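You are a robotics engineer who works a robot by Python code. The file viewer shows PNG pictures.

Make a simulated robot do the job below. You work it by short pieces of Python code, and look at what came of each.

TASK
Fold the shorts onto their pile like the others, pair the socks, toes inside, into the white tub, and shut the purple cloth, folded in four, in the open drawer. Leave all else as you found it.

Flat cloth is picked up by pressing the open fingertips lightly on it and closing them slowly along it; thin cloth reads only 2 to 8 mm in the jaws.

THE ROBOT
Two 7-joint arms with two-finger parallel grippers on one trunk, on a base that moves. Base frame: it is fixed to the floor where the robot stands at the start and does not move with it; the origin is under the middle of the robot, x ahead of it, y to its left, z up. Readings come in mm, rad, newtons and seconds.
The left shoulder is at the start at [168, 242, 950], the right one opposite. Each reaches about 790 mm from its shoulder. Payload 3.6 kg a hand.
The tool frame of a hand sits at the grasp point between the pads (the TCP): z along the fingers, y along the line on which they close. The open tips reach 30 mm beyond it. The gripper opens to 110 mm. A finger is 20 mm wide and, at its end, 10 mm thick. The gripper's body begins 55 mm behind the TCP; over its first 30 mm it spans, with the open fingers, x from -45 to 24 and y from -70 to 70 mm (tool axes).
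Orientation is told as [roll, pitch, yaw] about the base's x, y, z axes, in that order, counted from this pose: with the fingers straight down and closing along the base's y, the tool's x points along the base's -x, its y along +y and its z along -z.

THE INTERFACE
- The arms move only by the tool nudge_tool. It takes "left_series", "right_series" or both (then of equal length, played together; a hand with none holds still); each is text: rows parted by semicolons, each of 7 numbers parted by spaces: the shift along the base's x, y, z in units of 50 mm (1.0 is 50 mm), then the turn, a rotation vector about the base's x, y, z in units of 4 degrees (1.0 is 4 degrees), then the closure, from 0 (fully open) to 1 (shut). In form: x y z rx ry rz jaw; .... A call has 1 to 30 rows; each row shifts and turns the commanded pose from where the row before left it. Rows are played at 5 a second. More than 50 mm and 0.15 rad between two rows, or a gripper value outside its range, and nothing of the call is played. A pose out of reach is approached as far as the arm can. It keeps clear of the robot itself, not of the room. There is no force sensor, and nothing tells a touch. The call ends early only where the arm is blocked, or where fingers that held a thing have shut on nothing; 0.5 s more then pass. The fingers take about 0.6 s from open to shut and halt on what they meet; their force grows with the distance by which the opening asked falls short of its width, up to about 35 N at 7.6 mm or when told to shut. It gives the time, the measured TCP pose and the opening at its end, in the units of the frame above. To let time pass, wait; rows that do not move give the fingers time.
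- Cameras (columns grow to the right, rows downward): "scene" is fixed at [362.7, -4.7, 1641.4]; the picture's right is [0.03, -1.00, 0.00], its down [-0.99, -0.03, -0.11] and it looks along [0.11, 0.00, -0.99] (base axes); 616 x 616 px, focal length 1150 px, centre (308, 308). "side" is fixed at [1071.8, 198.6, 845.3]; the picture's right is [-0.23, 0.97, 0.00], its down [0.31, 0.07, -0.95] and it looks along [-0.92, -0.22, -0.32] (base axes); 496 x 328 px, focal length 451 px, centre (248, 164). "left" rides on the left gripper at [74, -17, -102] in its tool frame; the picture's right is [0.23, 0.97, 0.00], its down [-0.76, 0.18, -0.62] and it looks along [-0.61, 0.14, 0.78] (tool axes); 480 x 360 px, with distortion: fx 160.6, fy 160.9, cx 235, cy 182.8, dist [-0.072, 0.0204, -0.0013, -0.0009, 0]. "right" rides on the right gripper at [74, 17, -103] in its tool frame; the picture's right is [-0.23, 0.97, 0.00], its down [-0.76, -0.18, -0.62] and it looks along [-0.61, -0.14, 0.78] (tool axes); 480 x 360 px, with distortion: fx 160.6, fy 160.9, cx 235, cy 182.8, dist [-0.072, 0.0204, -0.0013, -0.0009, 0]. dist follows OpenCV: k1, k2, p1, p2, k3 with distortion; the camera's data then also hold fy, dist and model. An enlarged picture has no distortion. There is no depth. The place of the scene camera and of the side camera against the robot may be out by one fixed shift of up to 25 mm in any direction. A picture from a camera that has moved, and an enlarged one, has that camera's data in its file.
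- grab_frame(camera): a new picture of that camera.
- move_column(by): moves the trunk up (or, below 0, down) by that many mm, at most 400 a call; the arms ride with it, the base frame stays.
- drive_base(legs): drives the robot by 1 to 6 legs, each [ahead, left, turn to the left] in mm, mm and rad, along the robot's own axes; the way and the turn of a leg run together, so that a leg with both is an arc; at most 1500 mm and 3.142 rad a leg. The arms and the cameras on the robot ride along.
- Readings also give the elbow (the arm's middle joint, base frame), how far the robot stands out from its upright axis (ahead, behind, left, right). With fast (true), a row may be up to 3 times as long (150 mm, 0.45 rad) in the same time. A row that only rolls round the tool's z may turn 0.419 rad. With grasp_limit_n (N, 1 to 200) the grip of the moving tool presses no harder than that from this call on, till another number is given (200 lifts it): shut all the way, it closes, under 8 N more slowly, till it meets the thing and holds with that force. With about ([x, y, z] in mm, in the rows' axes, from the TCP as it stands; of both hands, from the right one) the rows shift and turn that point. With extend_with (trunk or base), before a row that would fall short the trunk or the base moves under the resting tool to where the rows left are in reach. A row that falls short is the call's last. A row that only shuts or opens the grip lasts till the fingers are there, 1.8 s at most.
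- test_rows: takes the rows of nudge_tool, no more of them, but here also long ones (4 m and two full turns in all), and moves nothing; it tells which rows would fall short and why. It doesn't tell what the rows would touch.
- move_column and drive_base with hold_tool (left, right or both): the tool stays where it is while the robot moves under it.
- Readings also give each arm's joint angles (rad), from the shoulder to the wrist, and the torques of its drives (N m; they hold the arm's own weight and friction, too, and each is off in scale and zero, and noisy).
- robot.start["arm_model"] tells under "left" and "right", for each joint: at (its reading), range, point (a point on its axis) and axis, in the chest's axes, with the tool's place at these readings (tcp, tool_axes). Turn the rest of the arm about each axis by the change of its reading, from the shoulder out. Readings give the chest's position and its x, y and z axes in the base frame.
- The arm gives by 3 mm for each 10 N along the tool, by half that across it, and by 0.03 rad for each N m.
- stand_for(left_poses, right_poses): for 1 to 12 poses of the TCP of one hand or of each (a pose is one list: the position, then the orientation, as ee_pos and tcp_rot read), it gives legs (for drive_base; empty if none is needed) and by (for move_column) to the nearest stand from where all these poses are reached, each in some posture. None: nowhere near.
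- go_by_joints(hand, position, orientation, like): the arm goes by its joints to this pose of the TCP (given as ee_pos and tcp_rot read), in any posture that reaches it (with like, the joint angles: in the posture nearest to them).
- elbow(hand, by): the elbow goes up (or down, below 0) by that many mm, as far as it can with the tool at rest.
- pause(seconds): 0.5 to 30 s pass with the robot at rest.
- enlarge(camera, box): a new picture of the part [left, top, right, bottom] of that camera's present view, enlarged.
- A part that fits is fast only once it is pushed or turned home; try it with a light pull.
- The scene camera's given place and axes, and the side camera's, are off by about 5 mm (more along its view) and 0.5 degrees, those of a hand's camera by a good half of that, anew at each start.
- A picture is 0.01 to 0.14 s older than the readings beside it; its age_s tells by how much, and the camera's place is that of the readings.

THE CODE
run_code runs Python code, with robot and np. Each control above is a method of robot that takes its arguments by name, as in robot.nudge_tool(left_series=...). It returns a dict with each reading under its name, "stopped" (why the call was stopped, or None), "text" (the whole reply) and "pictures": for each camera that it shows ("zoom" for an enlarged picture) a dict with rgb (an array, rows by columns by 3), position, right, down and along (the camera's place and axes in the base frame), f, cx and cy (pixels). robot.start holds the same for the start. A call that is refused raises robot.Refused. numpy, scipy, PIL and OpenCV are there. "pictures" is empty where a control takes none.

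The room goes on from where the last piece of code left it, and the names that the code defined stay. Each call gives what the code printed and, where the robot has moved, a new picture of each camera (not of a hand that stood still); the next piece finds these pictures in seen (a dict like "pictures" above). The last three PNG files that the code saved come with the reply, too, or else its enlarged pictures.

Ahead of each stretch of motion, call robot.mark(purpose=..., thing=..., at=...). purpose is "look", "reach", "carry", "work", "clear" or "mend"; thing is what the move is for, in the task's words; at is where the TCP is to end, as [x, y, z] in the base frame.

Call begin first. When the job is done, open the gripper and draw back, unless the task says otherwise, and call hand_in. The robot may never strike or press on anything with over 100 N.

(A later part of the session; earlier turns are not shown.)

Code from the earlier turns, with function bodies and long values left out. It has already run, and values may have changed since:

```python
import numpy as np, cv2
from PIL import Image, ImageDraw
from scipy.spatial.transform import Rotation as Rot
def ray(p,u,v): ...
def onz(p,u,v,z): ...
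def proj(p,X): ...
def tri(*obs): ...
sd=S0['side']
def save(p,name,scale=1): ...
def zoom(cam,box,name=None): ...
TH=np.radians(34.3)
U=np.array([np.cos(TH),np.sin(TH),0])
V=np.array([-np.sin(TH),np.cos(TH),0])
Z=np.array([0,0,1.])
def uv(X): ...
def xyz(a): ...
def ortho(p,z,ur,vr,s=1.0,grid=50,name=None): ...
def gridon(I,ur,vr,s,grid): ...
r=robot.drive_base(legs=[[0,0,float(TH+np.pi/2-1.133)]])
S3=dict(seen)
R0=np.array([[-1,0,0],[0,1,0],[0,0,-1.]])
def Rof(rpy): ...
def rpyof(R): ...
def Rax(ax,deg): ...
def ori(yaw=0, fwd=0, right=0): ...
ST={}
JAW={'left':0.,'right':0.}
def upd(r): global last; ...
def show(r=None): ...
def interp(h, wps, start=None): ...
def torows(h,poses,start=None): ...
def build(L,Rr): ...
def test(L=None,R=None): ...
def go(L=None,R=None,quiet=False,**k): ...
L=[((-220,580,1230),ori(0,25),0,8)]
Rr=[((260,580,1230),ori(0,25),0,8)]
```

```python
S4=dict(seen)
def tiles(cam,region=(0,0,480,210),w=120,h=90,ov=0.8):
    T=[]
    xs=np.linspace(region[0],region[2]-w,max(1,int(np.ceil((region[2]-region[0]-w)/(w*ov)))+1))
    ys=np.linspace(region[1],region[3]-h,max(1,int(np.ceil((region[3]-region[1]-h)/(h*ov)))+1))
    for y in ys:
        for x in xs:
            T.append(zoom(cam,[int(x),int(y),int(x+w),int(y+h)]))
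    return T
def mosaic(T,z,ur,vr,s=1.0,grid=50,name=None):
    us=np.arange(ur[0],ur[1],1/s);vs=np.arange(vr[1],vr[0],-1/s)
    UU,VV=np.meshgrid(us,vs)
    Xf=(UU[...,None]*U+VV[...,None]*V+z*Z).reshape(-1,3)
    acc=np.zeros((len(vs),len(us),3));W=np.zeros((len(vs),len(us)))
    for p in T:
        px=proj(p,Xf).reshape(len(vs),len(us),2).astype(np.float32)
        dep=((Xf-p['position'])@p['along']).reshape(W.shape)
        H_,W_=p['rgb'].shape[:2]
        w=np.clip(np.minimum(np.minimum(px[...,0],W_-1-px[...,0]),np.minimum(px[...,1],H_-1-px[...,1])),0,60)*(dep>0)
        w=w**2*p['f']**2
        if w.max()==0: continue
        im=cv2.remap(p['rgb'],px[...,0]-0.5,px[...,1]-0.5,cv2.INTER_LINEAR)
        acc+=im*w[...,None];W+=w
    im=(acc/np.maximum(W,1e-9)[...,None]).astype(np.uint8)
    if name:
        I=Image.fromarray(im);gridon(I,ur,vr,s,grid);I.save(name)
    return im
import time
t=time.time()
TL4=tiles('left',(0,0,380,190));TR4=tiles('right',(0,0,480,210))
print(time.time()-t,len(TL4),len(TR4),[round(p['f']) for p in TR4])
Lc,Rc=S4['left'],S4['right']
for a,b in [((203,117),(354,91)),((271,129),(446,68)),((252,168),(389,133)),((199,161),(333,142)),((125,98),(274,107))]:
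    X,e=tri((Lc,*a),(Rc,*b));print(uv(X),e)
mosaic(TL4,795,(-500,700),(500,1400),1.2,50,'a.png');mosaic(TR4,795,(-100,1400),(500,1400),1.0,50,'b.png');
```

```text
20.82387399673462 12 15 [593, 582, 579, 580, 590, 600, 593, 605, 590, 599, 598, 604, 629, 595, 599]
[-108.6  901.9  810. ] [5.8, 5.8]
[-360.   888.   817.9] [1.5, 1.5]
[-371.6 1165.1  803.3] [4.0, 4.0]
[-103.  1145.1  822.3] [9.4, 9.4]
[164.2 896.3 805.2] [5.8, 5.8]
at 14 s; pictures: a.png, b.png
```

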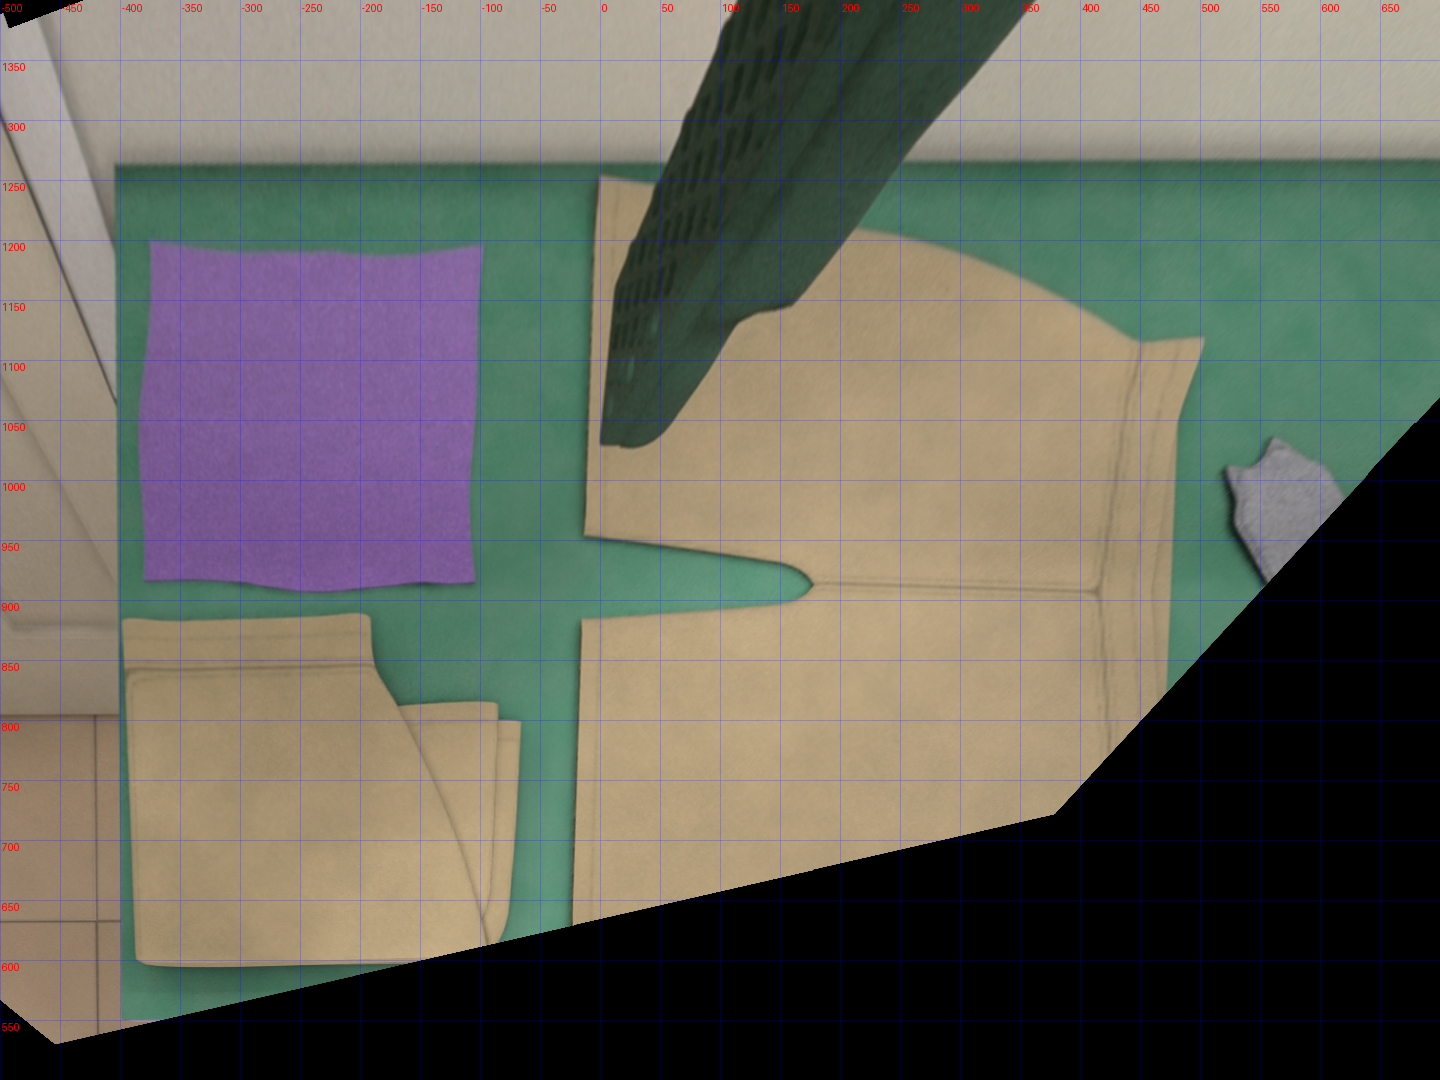

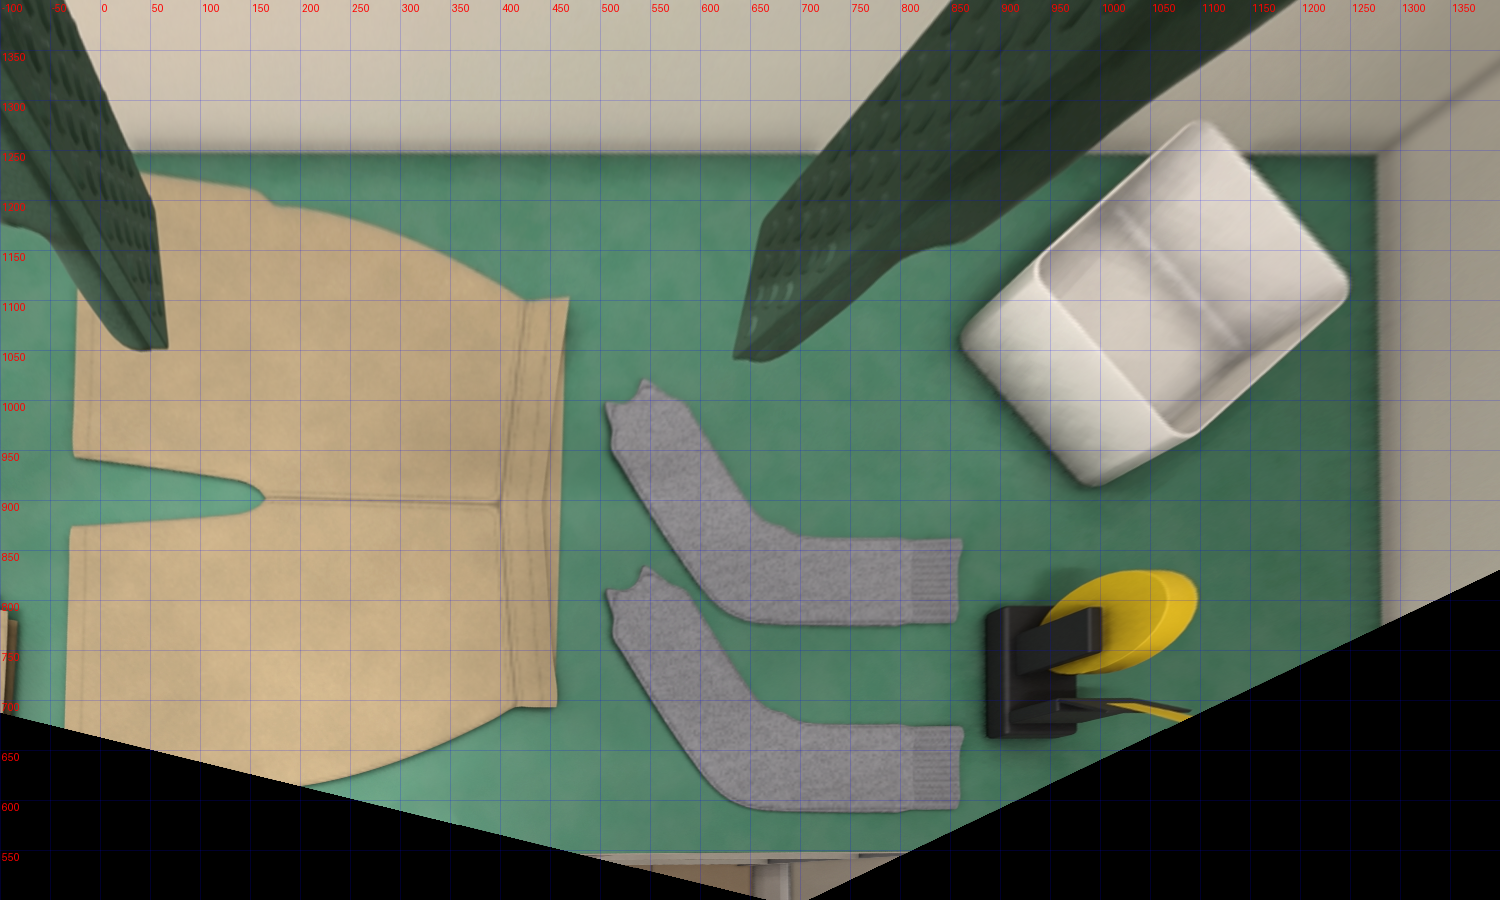

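```python
za=zoom('left',[175,0,345,128]);zb=zoom('right',[350,0,480,98]);zc=zoom('side',[380,0,496,60])
for z,n in ((za,'a.png'),(zb,'b.png'),(zc,'c.png')): save(z,n,2.5)
```

```text
at 14 s; pictures: a.png, b.png, c.png
```

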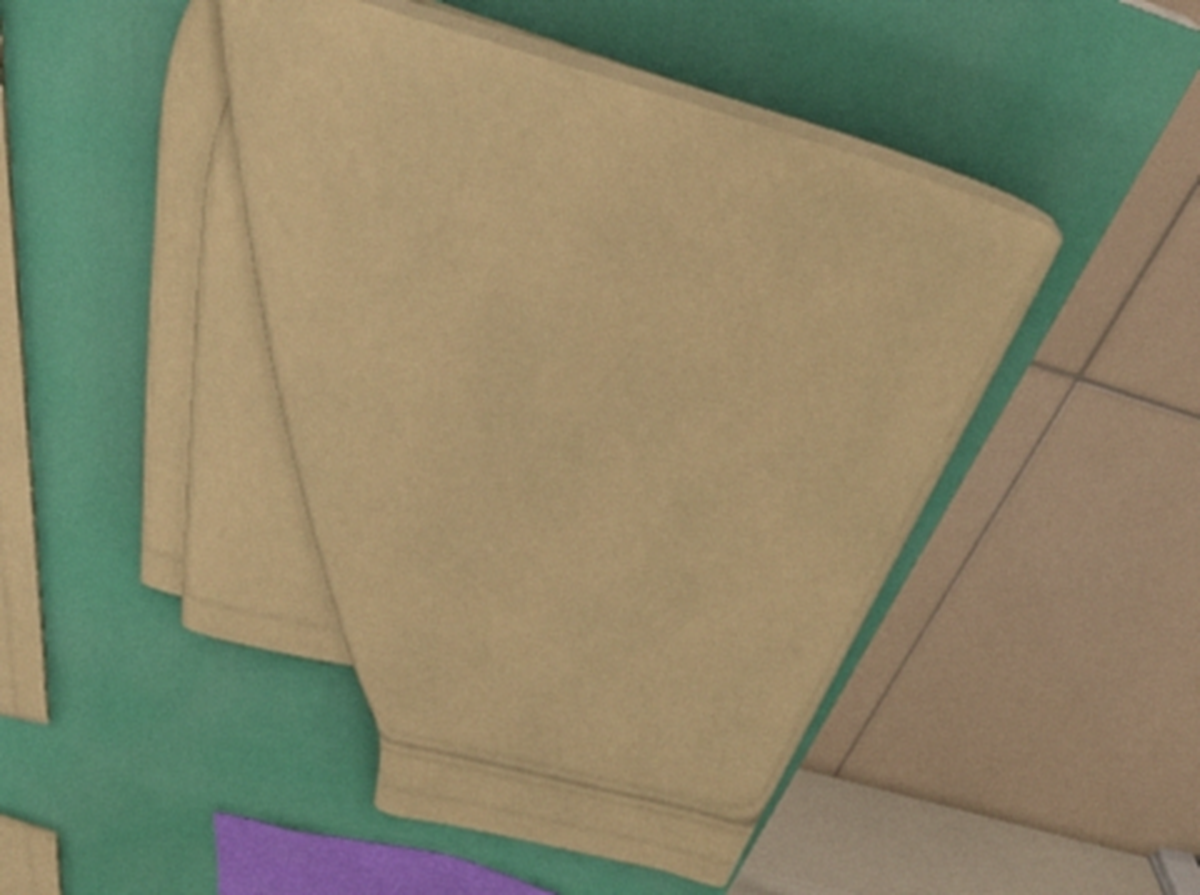

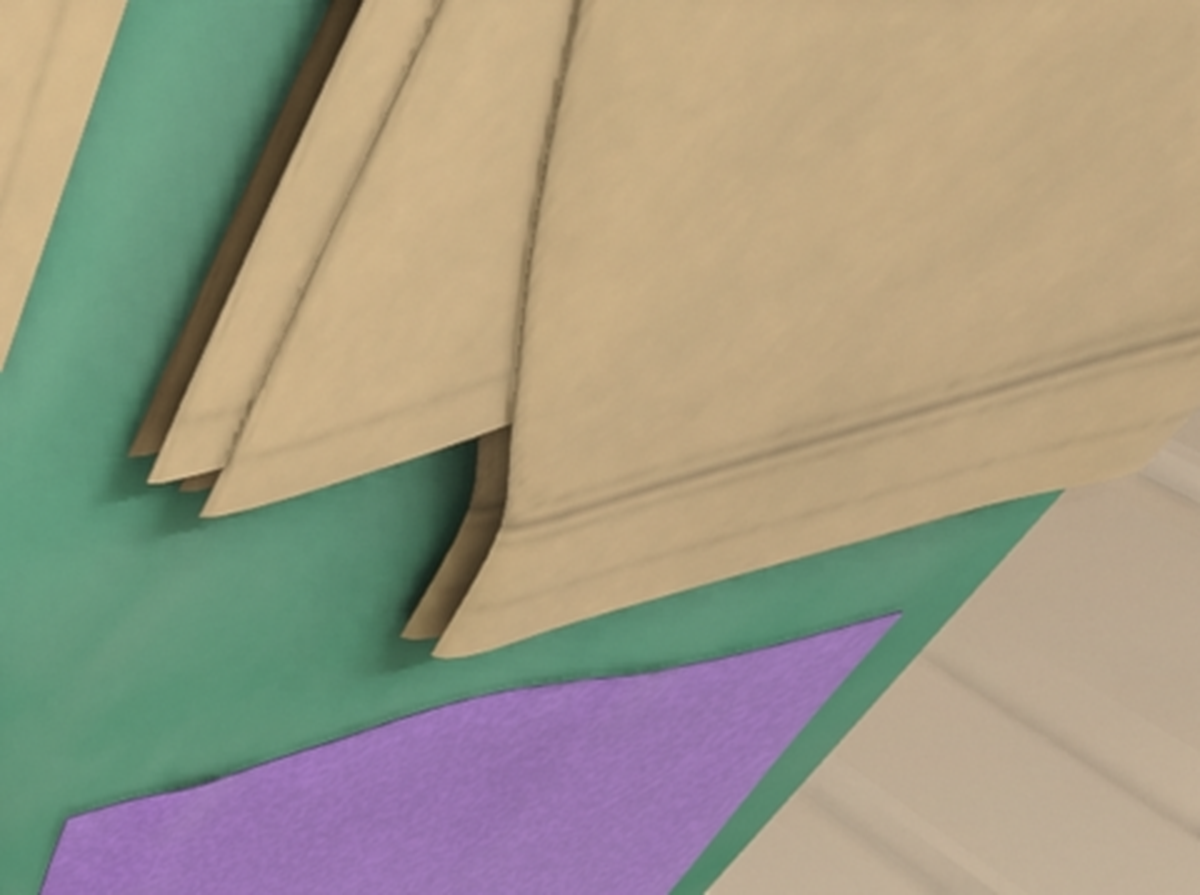

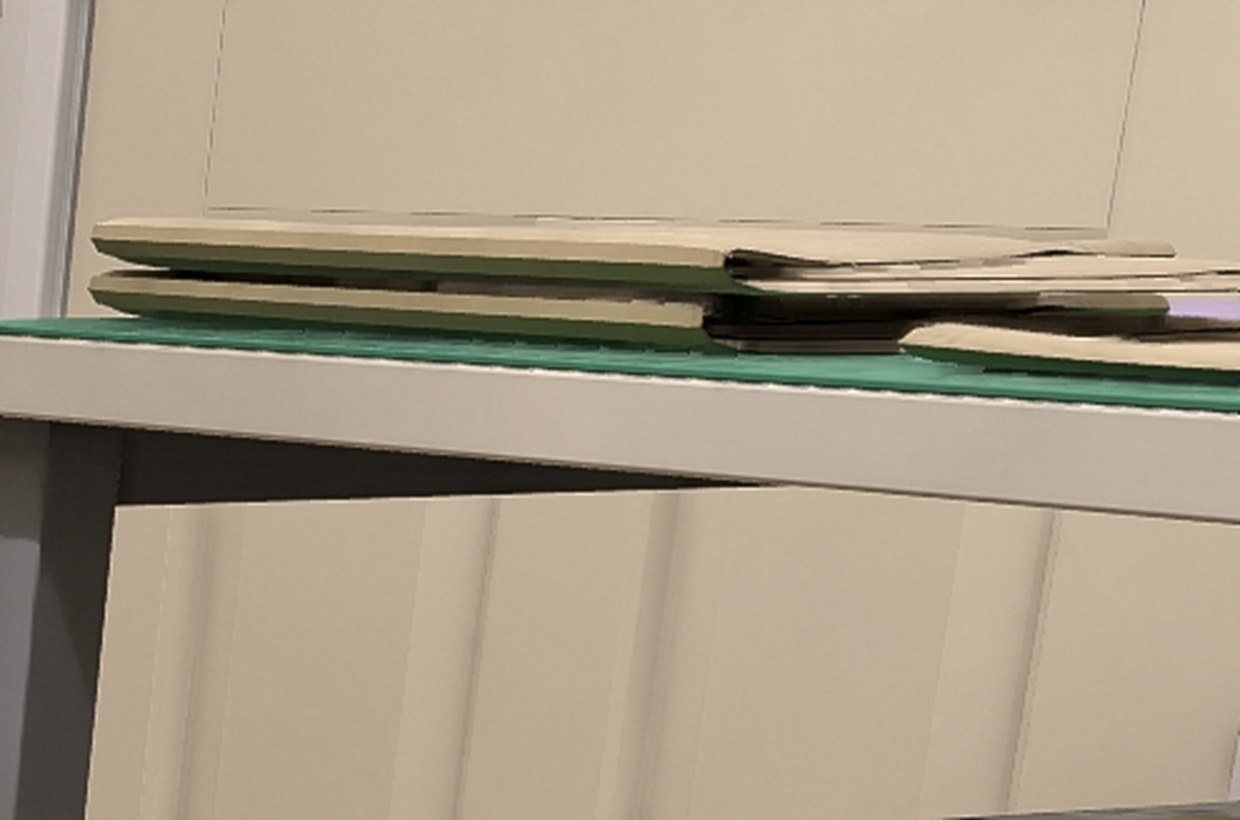

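```python
def onu(p,a,b,u):
    o,d=ray(p,a,b);return uv(o+d*(u-o@U)/(d@U))
def onv(p,a,b,v):
    o,d=ray(p,a,b);return uv(o+d*(v-o@V)/(d@V))
for k in [(455,80),(449,115),(443,149),(383,86),(381,122),(380,157),(481,212)]: print(k,onu(sd,*k,-350))
print('rear leg',uv(onz(sd,483,213,0)))
print('legs R',uv(onz(S3['right'],329,68,0)),uv(onz(S3['right'],166,113,0)),'L',uv(onz(S3['left'],254,91,0)),uv(onz(S3['left'],67,50,0)))
# robot silhouette widths from side camera
for y,(a,b) in {55:(247,301),62:(237,310),110:(225,323),160:(210,335),240:(205,338),272:(205,357)}.items():
    o,d=ray(sd,b,y);t=-(o[:2]@d[:2])/(d[:2]@d[:2]);X=o+t*d;print(y,X,np.hypot(*X[:2]))
z=zoom('side',[330,60,496,260],'a.png')
save(S3['right'],'b.png',3);save(S3['left'],'c.png',3)
```

```text
(455, 80) [-350.   919.2  603.9]
(449, 115) [-350.   914.4  467.7]
(443, 149) [-350.   908.6  329.1]
(383, 86) [-350.   588.9  598.7]
(381, 122) [-350.   595.1  466. ]
(380, 157) [-350.   605.9  329.3]
(481, 212) [-350.  1178.1    8.7]
rear leg [-352.7 1194.5    0. ]
legs R [-376.1  578.5    0. ] [665.7 582.6   0. ] L [-370.8  585.9    0. ] [662.  594.2   0. ]
55 [ -8.1  65.7 753.5] 66.22363129114957
62 [ -9.   87.3 737.9] 87.77511152919438
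110 [ -8.6 123.4 625.7] 123.67108001825761
160 [ -5.8 159.3 503.1] 159.41684044968724
240 [ -3.1 180.2 286.8] 180.19590324248762
272 [  7.9 234.5 206. ] 234.62633942297936
at 14 s; pictures: a.png, b.png, c.png
```

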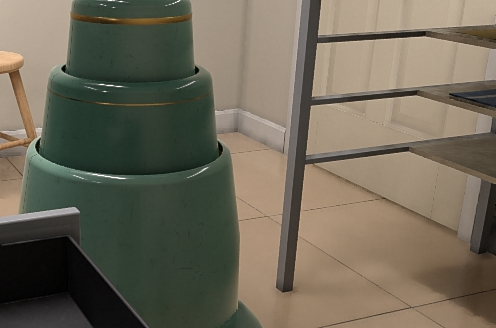

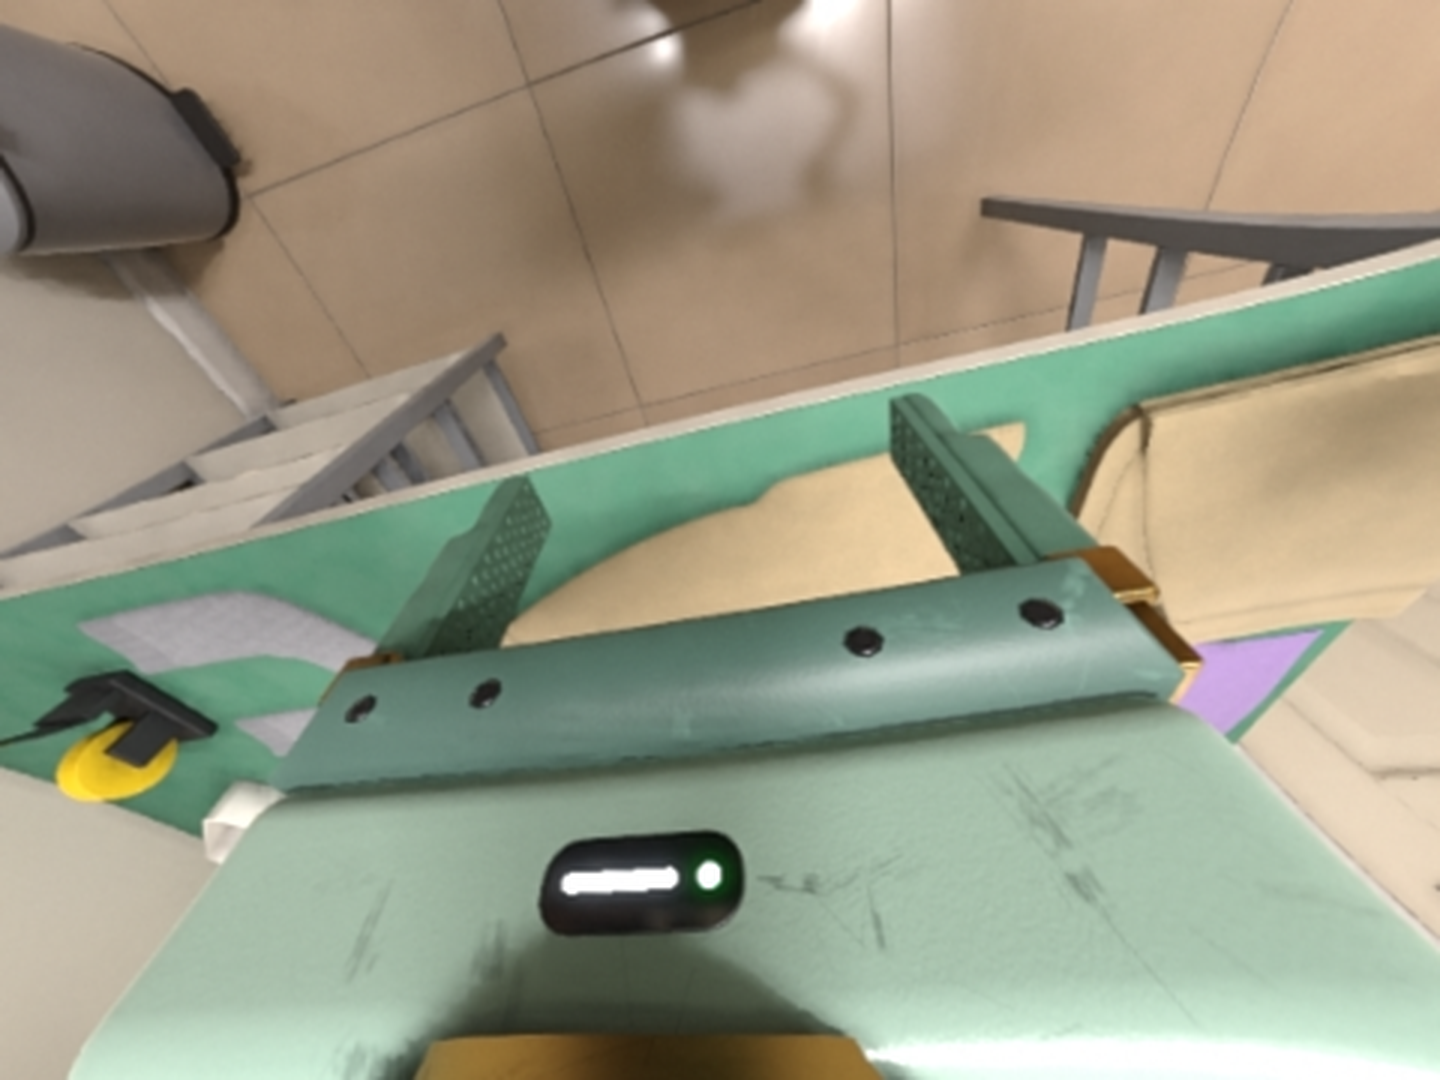

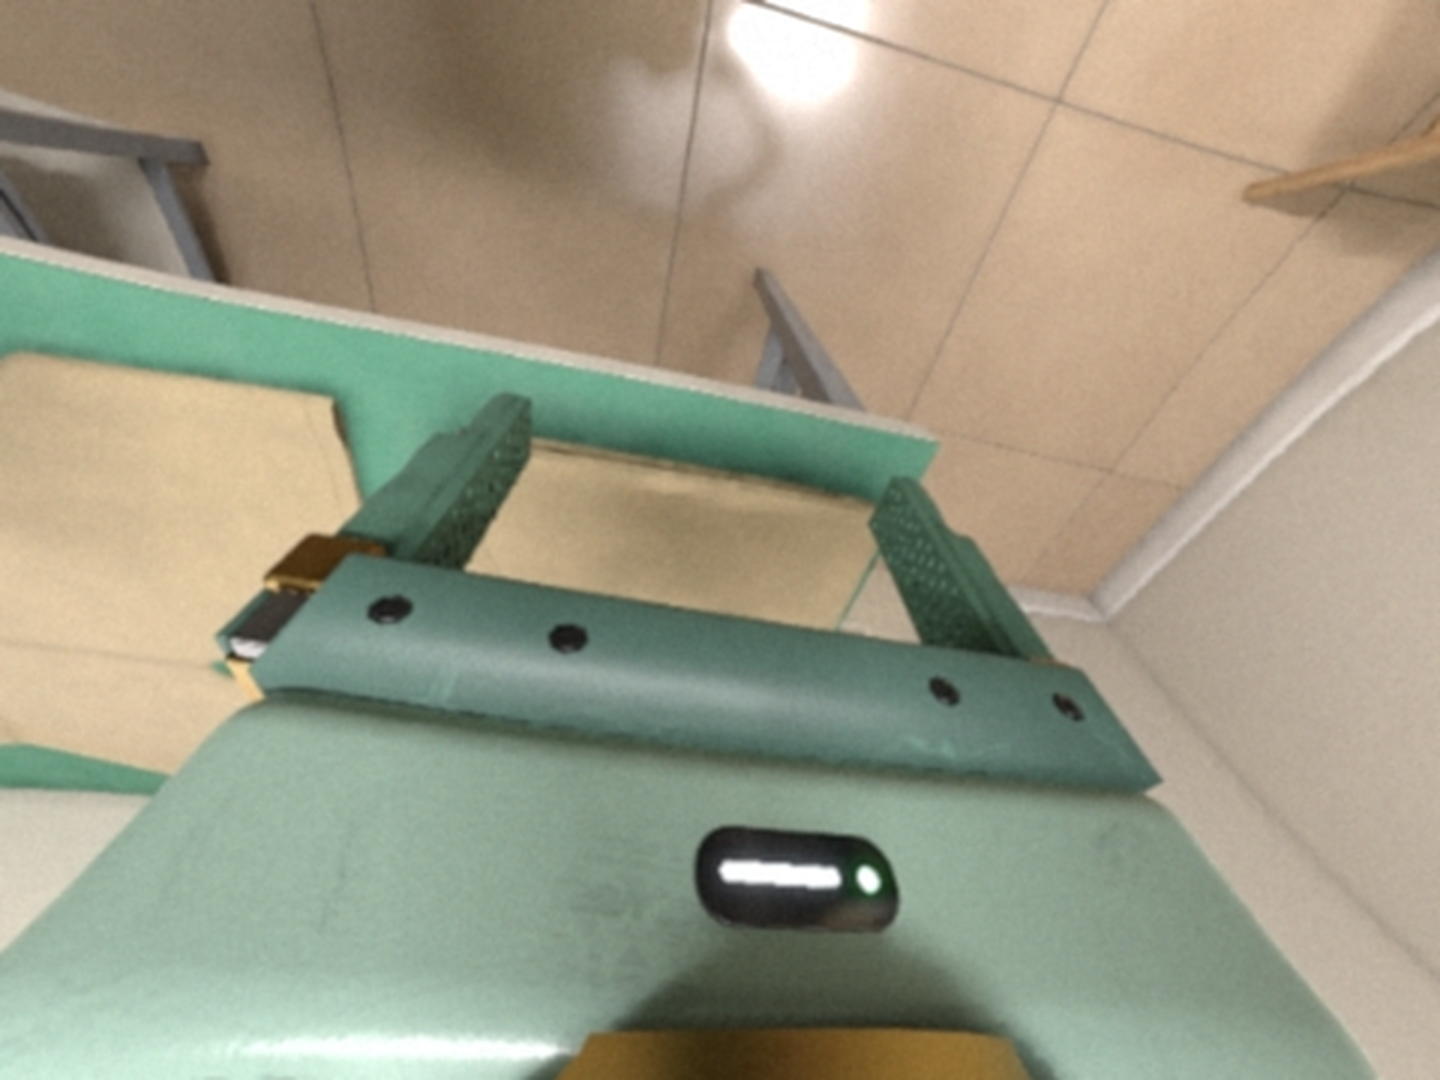

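```python
def basepose():
    b=last['robot x, y, heading'];return uv([b[0],b[1],0])[:2],b[2]
def leg_to(u,v,hd=0,frm=None):
    (bu,bv),h=frm or basepose()
    d=xyz((u-bu,v-bv,0));dth=TH+np.pi/2+np.radians(hd)-h
    dth=(dth+np.pi)%(2*np.pi)-np.pi
    # constant twist: body-frame displacement for an arc
    c,s=np.cos(h),np.sin(h);b=np.array([c*d[0]+s*d[1],-s*d[0]+c*d[1]])
    if abs(dth)>1e-6:
        A=np.array([[np.sin(dth),-(1-np.cos(dth))],[1-np.cos(dth),np.sin(dth)]])/dth
        b=np.linalg.solve(A,b)
    return [float(b[0]),float(b[1]),float(dth)]
robot.mark(purpose="reach",thing="shorts",at=xyz((490,930,1140)).tolist())
lg=leg_to(215,310);print(lg)
upd(robot.drive_base(legs=[lg]));show()
upd(robot.move_column(by=-85));show()
```

```text
[312.1845849686528, -207.68961505428976, 0.02544426022895152]
t 18.2 stopped None
left [  -3.8  919.8 1229.5] z-ax [-0.01, 0.36, -0.93] y-ax [-1.0, -0.03, -0.0] gap 110.0 elbow [-165.5  635.8 1302.1] q [1.792, 0.534, -1.278, 1.281, 2.019, -2.066, 1.421]
right [ 476.5  932.2 1230.3] z-ax [-0.01, 0.37, -0.93] y-ax [-1.0, -0.02, 0.0] gap 110.0 elbow [ 602.2  598.9 1395.8] q [2.244, 0.576, -2.107, 1.237, -1.677, 1.463, -3.011]
base [213.1 303. ] hd 0.4 chest [ 212.9  339.9 1258. ] trunk [-371.0, 392.0] out [650.0, 310.0, 450.0, 470.0]
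t 19.8 stopped None
left [  -4.1  918.2 1146.2] z-ax [-0.01, 0.36, -0.93] y-ax [-1.0, -0.02, -0.0] gap 110.0 elbow [-187.   645.5 1233. ] q [1.946, 0.613, -1.408, 1.421, 2.089, -1.993, 1.471]
right [ 475.3  930.7 1147.4] z-ax [-0.0, 0.37, -0.93] y-ax [-1.0, -0.02, -0.0] gap 110.0 elbow [ 626.1  612.8 1297.9] q [2.283, 0.672, -1.969, 1.382, -1.84, 1.564, -2.955]
base [213.  302.8] hd 0.4 chest [ 212.3  363.4 1173.3] trunk [-286.0, 477.0] out [650.0, 310.0, 470.0, 490.0]
at 20 s; pictures: scene, right, left, side
```

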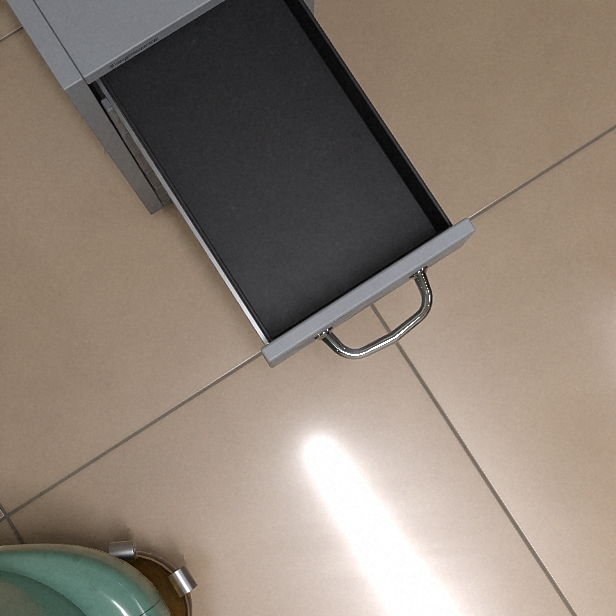

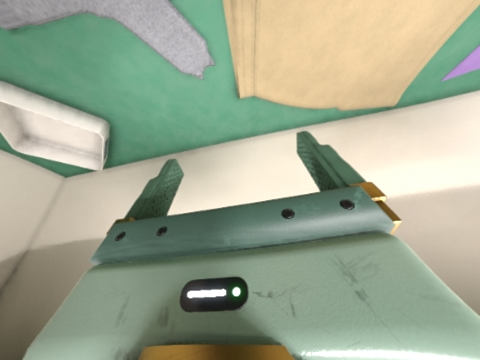

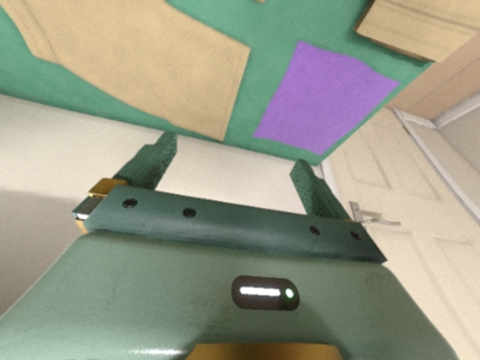

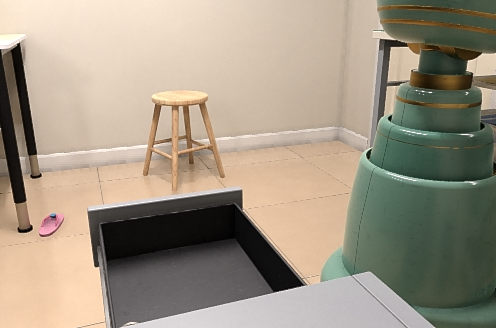

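```python
S5=dict(seen)
TL5=tiles('left',(0,0,480,170));TR5=tiles('right',(0,0,480,180))
mosaic(TL5,803,(-450,650),(750,1300),1.3,50,'a.png');mosaic(TR5,803,(-200,1300),(700,1300),1.0,50,'b.png');
mosaic(TL4,803,(-450,650),(550,1300),1.3,50,'c.png');
```

```text
at 20 s; pictures: a.png, b.png, c.png
```

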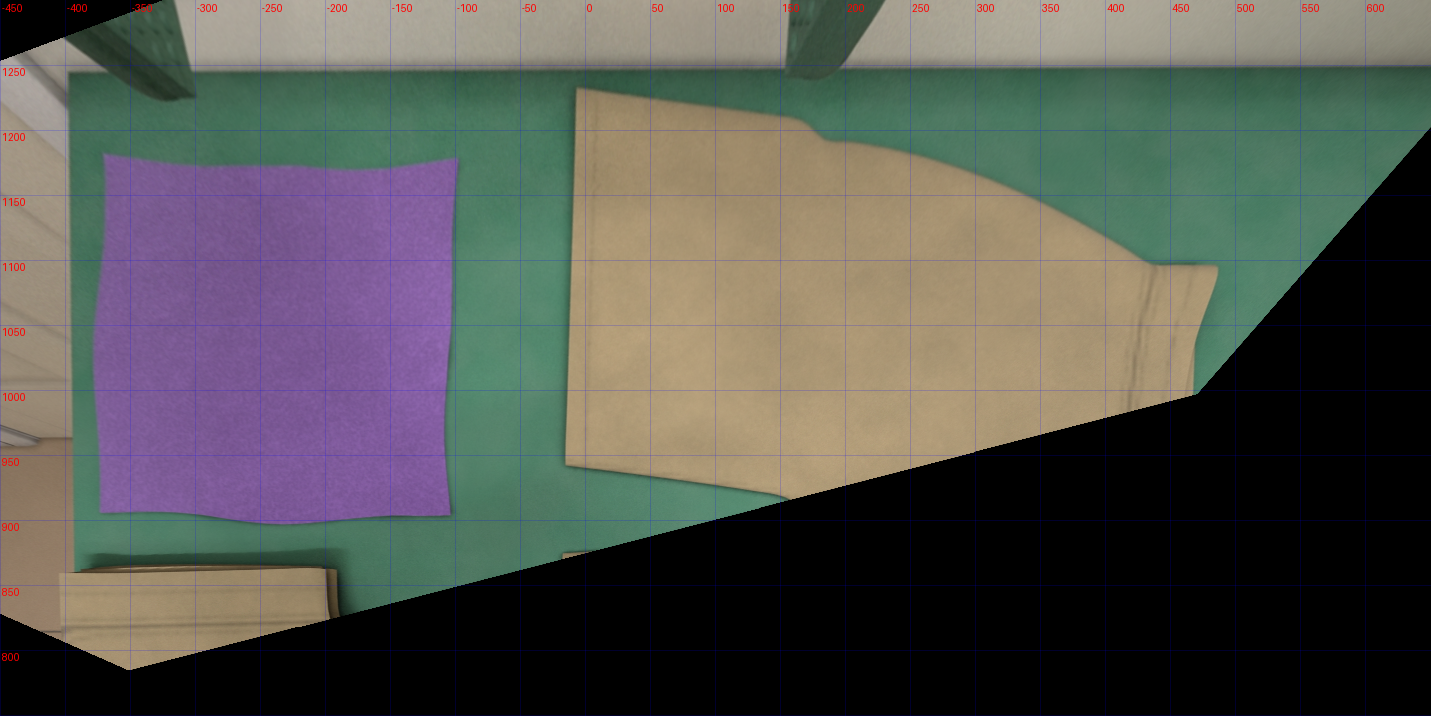

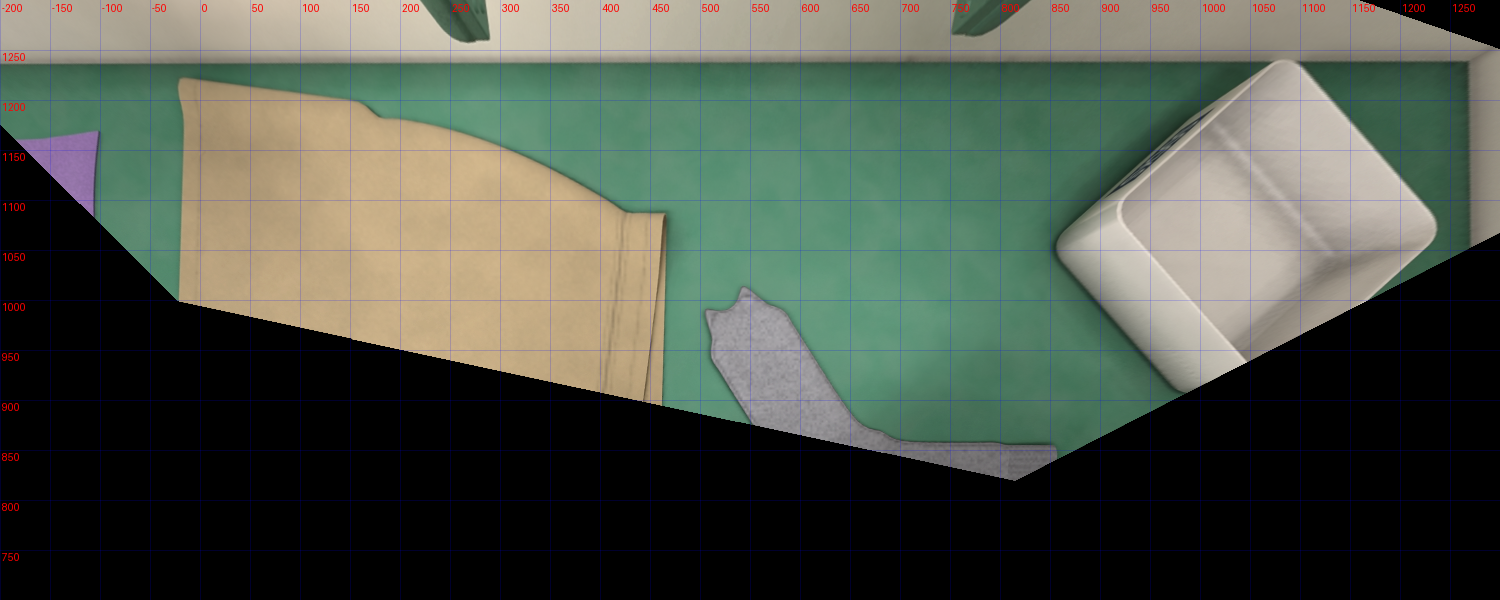

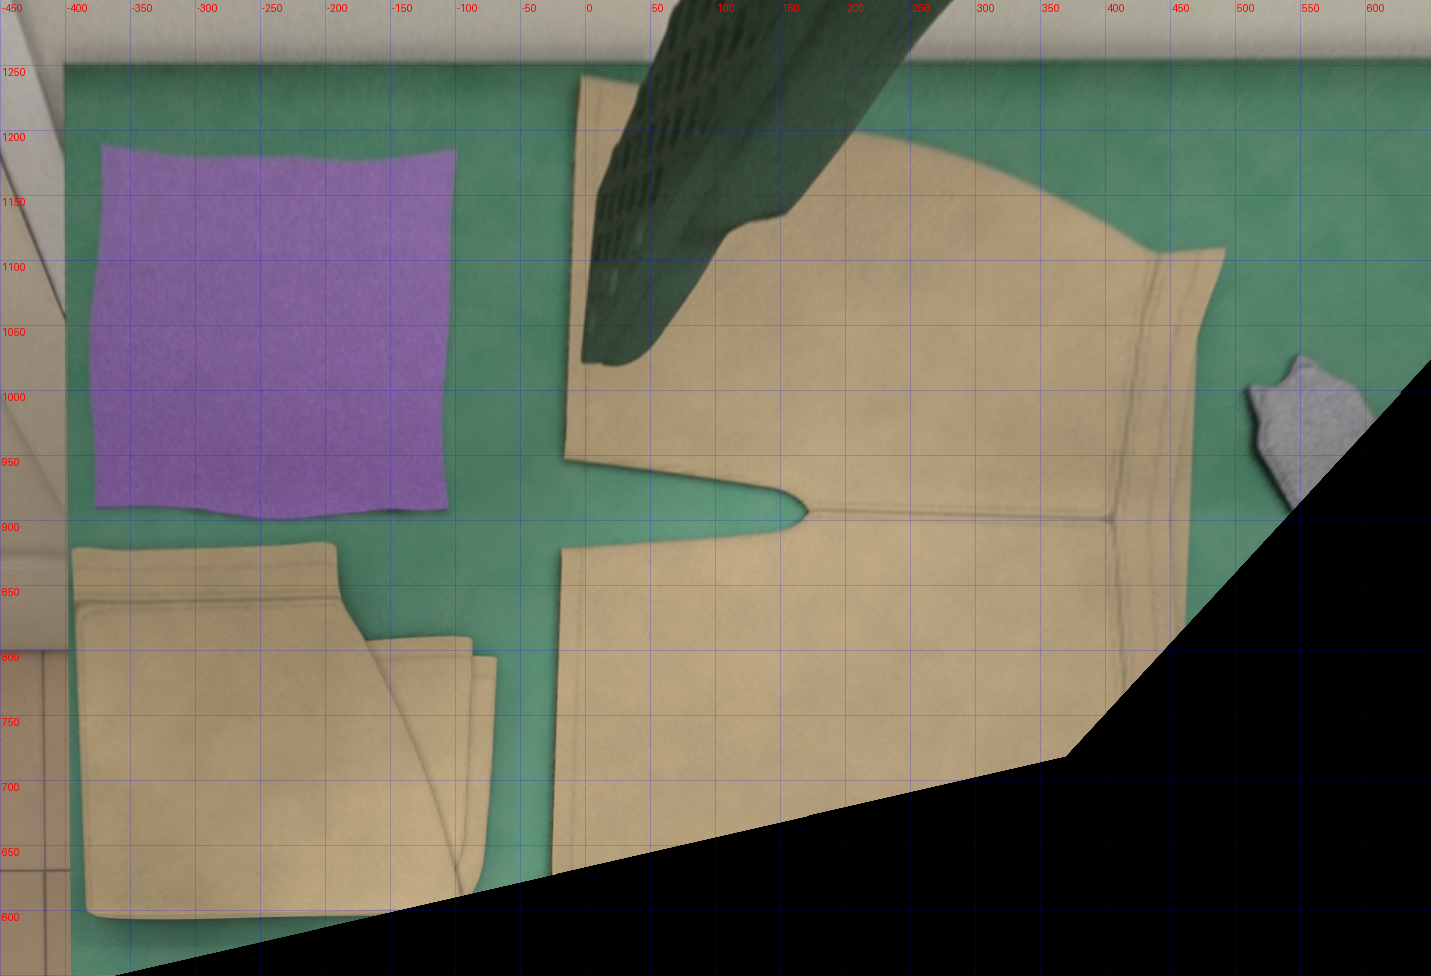

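```python
from scipy.optimize import least_squares
def m2x(px,z,u0,v1,s): return xyz((u0+px[0]/s,v1-px[1]/s,z))
OBS={'L5':(S5['left'],(803,-450,1300,1.3),dict(pFL=(104,153),pFR=(459,158),pNL=(100,513),pNR=(451,515),mat=(69,72),fho=(577,88),fhi=(566,465),nhi=(563,553),wf=(1217,266),pwr=(324,569),pwl=(60,573))),
'L4':(S4['left'],(803,-450,1300,1.3),dict(pFL=(101,144),pFR=(457,149),pNL=(95,507),pNR=(448,509),mat=(65,63),fho=(580,75),fhi=(565,459),nhi=(562,548),wf=(1226,248),pwr=(335,543),pwl=(72,548),cr=(809,511),s1=(1247,385),s2=(1299,354))),
'R5':(S5['right'],(803,-200,1300,1.0),dict(pFR=(99,131),fho=(180,78),wf=(665,213),s1=(706,309),s2=(744,287),matR=(1269,61),t1=(920,208),t2=(1083,60),t3=(1236,228))),
'R4':(S4['right'],(795,-100,1400,1.0),dict(cr=(265,497),nhi=(71,527),fhi=(73,457),wf=(569,297),s1=(606,403),s2=(645,379),matR=(1376,155),t1=(1037,266),t2=(1200,120),t3=(1349,285)))}
names=sorted({k for o in OBS.values() for k in o[2]})
def camR(p): return np.stack([p['right'],p['down'],p['along']],1)
views=list(OBS)
def unpack(x):
    return x[:12].reshape(2,6),x[12:12+6*len(views)].reshape(-1,6),x[12+6*len(views):].reshape(-1,3)
def res(x):
    c,w,P=unpack(x);out=[c[:,:3].ravel()/0.005,c[:,3:].ravel()/3,w[:,:3].ravel()/0.003,w[:,3:].ravel()/2]
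    for i,vn in enumerate(views):
        p,m,ob=OBS[vn];k=0 if vn[0]=='L' else 1;Rc_=camR(p)
        Rt=Rot.from_rotvec(w[i,:3]).as_matrix()@Rc_@Rot.from_rotvec(c[k,:3]).as_matrix();t=p['position']+Rc_@c[k,3:]+w[i,3:]
        for n,px in ob.items():
            d=m2x(px,*m)-p['position'];d=Rc_.T@d/np.linalg.norm(d)
            e=Rt.T@(xyz(P[names.index(n)])-t);e/=np.linalg.norm(e);out.append((e-d)/0.002)
    return np.concatenate(out)
P0=[uv(np.mean([m2x(o[2][n],*o[1]) for o in OBS.values() if n in o[2]],0)) for n in names]
sol=least_squares(res,np.concatenate([np.zeros(12+6*len(views)),np.ravel(P0)]),x_scale='jac')
c,w,P=unpack(sol.x);print(sol.cost);print(np.round(np.degrees(c[:,:3]),2).tolist(),c[:,3:]);print(np.round(np.degrees(w[:,:3]),2).tolist(),w[:,3:])
for n,p in zip(names,P):print(n,p)
```

```text
1641.067966754257
[[-0.27, 1.14, 1.73], [1.66, -0.9, -0.19]] [[11.3 -9.7  3.8]
 [-7.5 13.4 -0.5]]
[[0.02, 0.2, 0.25], [-0.5, 0.38, -0.21], [1.38, -1.14, -1.57], [-1.84, 0.75, 1.38]] [[ -3.9   6.4  -5.2]
 [  1.1 -10.4   0.3]
 [  2.9 -12.2  22.8]
 [ -0.1  16.2 -17.8]]
cr [157.8 917.  737.5]
fhi [-44.7 956.5 747.4]
fho [ -36.  1265.   758.2]
mat [-447.  1266.6  779.8]
matR [1637.1 1518.9  516. ]
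nhi [-46.8 882.4 749.5]
pFL [-418.2 1201.1  779. ]
pFR [-134.5 1213.5  754. ]
pNL [-423.3  910.9  777.8]
pNR [-139.6  912.6  759.4]
pwl [-429.7  859.4  803.2]
pwr [-228.8  864.2  791.6]
s1 [ 544.2 1031.1  699.6]
s2 [ 596.1 1063.8  690.2]
t1 [ 814.5 1091.7  785.4]
t2 [1203.7 1428.4  614.2]
t3 [1169.4 1072.5  780.3]
wf [ 495.1 1130.   726.7]
at 20 s; pictures: none, as the robot has not moved
```

```python
OBS['R5'][2].update(matR=(1469,61),t1=(1120,208),t2=(1283,60),t3=(1436,228))
P0=[uv(np.mean([m2x(o[2][n],*o[1]) for o in OBS.values() if n in o[2]],0)) for n in names]
sol=least_squares(res,np.concatenate([np.zeros(12+6*len(views)),np.ravel(P0)]),x_scale='jac')
c,w,P=unpack(sol.x);print(sol.cost);print(np.round(np.degrees(c[:,:3]),2).tolist(),c[:,3:]);print(np.round(np.degrees(w[:,:3]),2).tolist(),w[:,3:])
for n,p in zip(names,P):print(n,p)
mosaic([S3['left']],808,(-450,650),(500,900),1.3,50,'a.png');ortho(S3['right'],808,(-450,650),(500,900),1.3,50,'b.png');
```

```text
4.178297840503797
[[0.22, -0.03, 0.15], [-0.15, -0.15, 0.05]] [[ 1.2 -0.3 -1.3]
 [-0.6  0.7  1.6]]
[[-0.05, 0.01, -0.01], [-0.03, -0.04, -0.04], [0.01, 0.04, -0.01], [0.04, -0.04, -0.05]] [[-0.8 -0.6  0.8]
 [ 0.9 -0.2 -0.7]
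 [-0.5  0.2  0. ]
 [ 0.5  0.6 -0.1]]
cr [170.8 899.9 803.1]
fhi [-16.8 938.3 805. ]
fho [  -7.4 1218.1  812.5]
mat [-396.7 1240.   804.6]
matR [1285.9 1247.4  796.7]
nhi [-19.3 870.9 804.3]
pFL [-369.1 1177.1  805.8]
pFR [ -98.3 1173.7  804.2]
pNL [-375.1  902.7  804.9]
pNR [-105.6  900.6  804.2]
pwl [-382.7  854.3  828.2]
pwr [-191.1  856.8  828.2]
s1 [507.8 995.1 801. ]
s2 [ 545.7 1016.6  802.6]
t1 [ 857.8 1056.8  860.4]
t2 [1001.4 1185.5  859.5]
t3 [1128.4 1038.1  861.6]
wf [ 466.3 1080.4  818.1]
at 20 s; pictures: a.png, b.png
```

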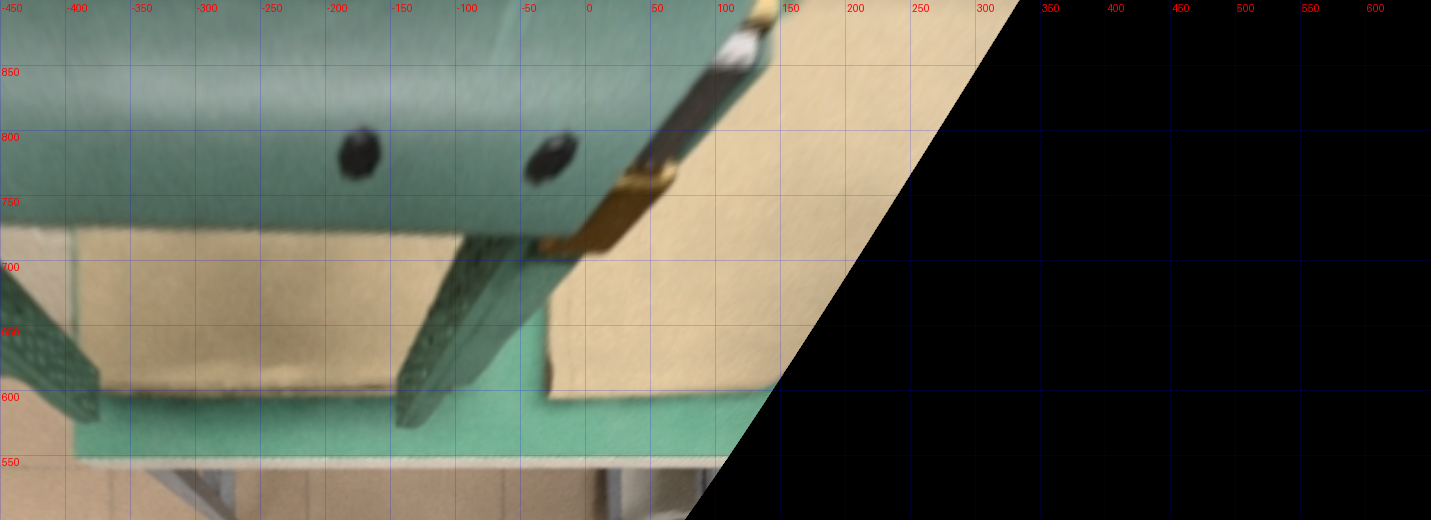

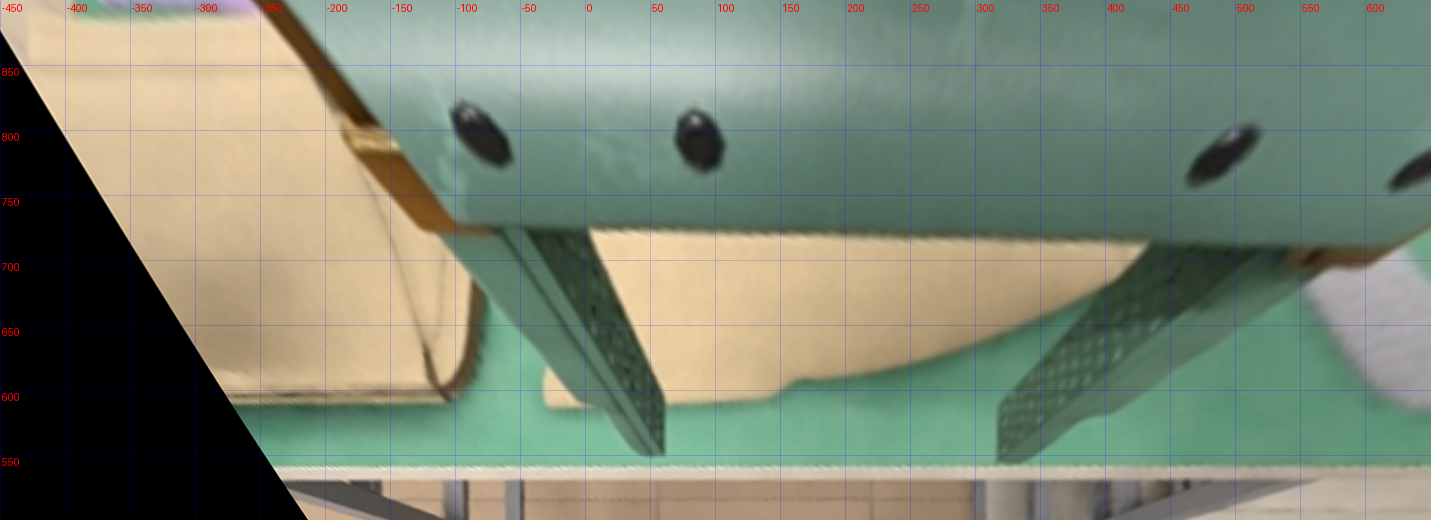

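```python
CAL={'left':c[0].copy(),'right':c[1].copy()}
def fix(p,h,camR0=None):
    # apply the mount correction found above (given in the un-enlarged camera's axes)
    Rc_=camR0 if camR0 is not None else camR(p)
    dR=Rc_@Rot.from_rotvec(CAL[h][:3]).as_matrix()@Rc_.T
    q=dict(p)
    for k in ('right','down','along'): q[k]=dR@np.array(p[k])
    q['position']=np.array(p['position'])+Rc_@CAL[h][3:]
    return q
def ftiles(h,region=(0,0,480,210),w=160,hh=120):
    base=robot.grab_frame(camera=h)['pictures'][h]
    return [fix(p,h,camR(base)) for p in tiles(h,region,w,hh)]
def jw(mm): return 1-mm/110
L=[((-5,612,930),ori(-90),jw(56),12)];Rr=[((432,712,930),ori(90),jw(56),12)]
test(L,Rr)
L2=L+[((-5,612,832),None,None,3),((-5,560,1080),None,None,6),((-5,960,850),ori(-90,-20),None,9)]
R2=Rr+[((432,712,832),None,None,3),((432,620,980),None,None,6),((432,850,850),ori(90,-20),None,9)]
test(L2,R2);
```

```text
left hand would fall short: row 12 (row 12: joint 4 at its end (1 is at the shoulder); short by 9.0 mm and 0.035 rad; the last pose is in reach with the trunk moved by 50.0 mm; with extend_with the robot looks for a place from which the rows are in reach)
right hand would fall short: row 2, 3, 4, 5, 6, 7, 8, 9, 10, 11, 12 (row 2: joint 7 at its end (1 is at the shoulder); short by 21.0 mm and 0.105 rad; another posture of the arm reaches the last pose; with extend_with the robot looks for a place from which the rows are in reach)
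left hand would fall short: row 12, 17, 18, 19, 20, 21, 22, 30 (row 12: joint 4 at its end (1 is at the shoulder); short by 9.0 mm and 0.035 rad; the last pose is in reach with the trunk moved by -250.0 mm; with extend_with the robot looks for a place from which the rows are in reach)
right hand would fall short: row 2, 3, 4, 5, 6, 7, 8, 9, 10, 11, 12, 13, 14, 15, 16, 17, 18, 19, 20, 21, 22, 23, 24, 25, 26, 27, 28, 29, 30 (row 2: joint 7 at its end (1 is at the shoulder); short by 21.0 mm and 0.105 rad; another posture of the arm reaches the last pose; with extend_with the robot looks for a place from which the rows are in reach)
at 20 s; pictures: scene, side
```

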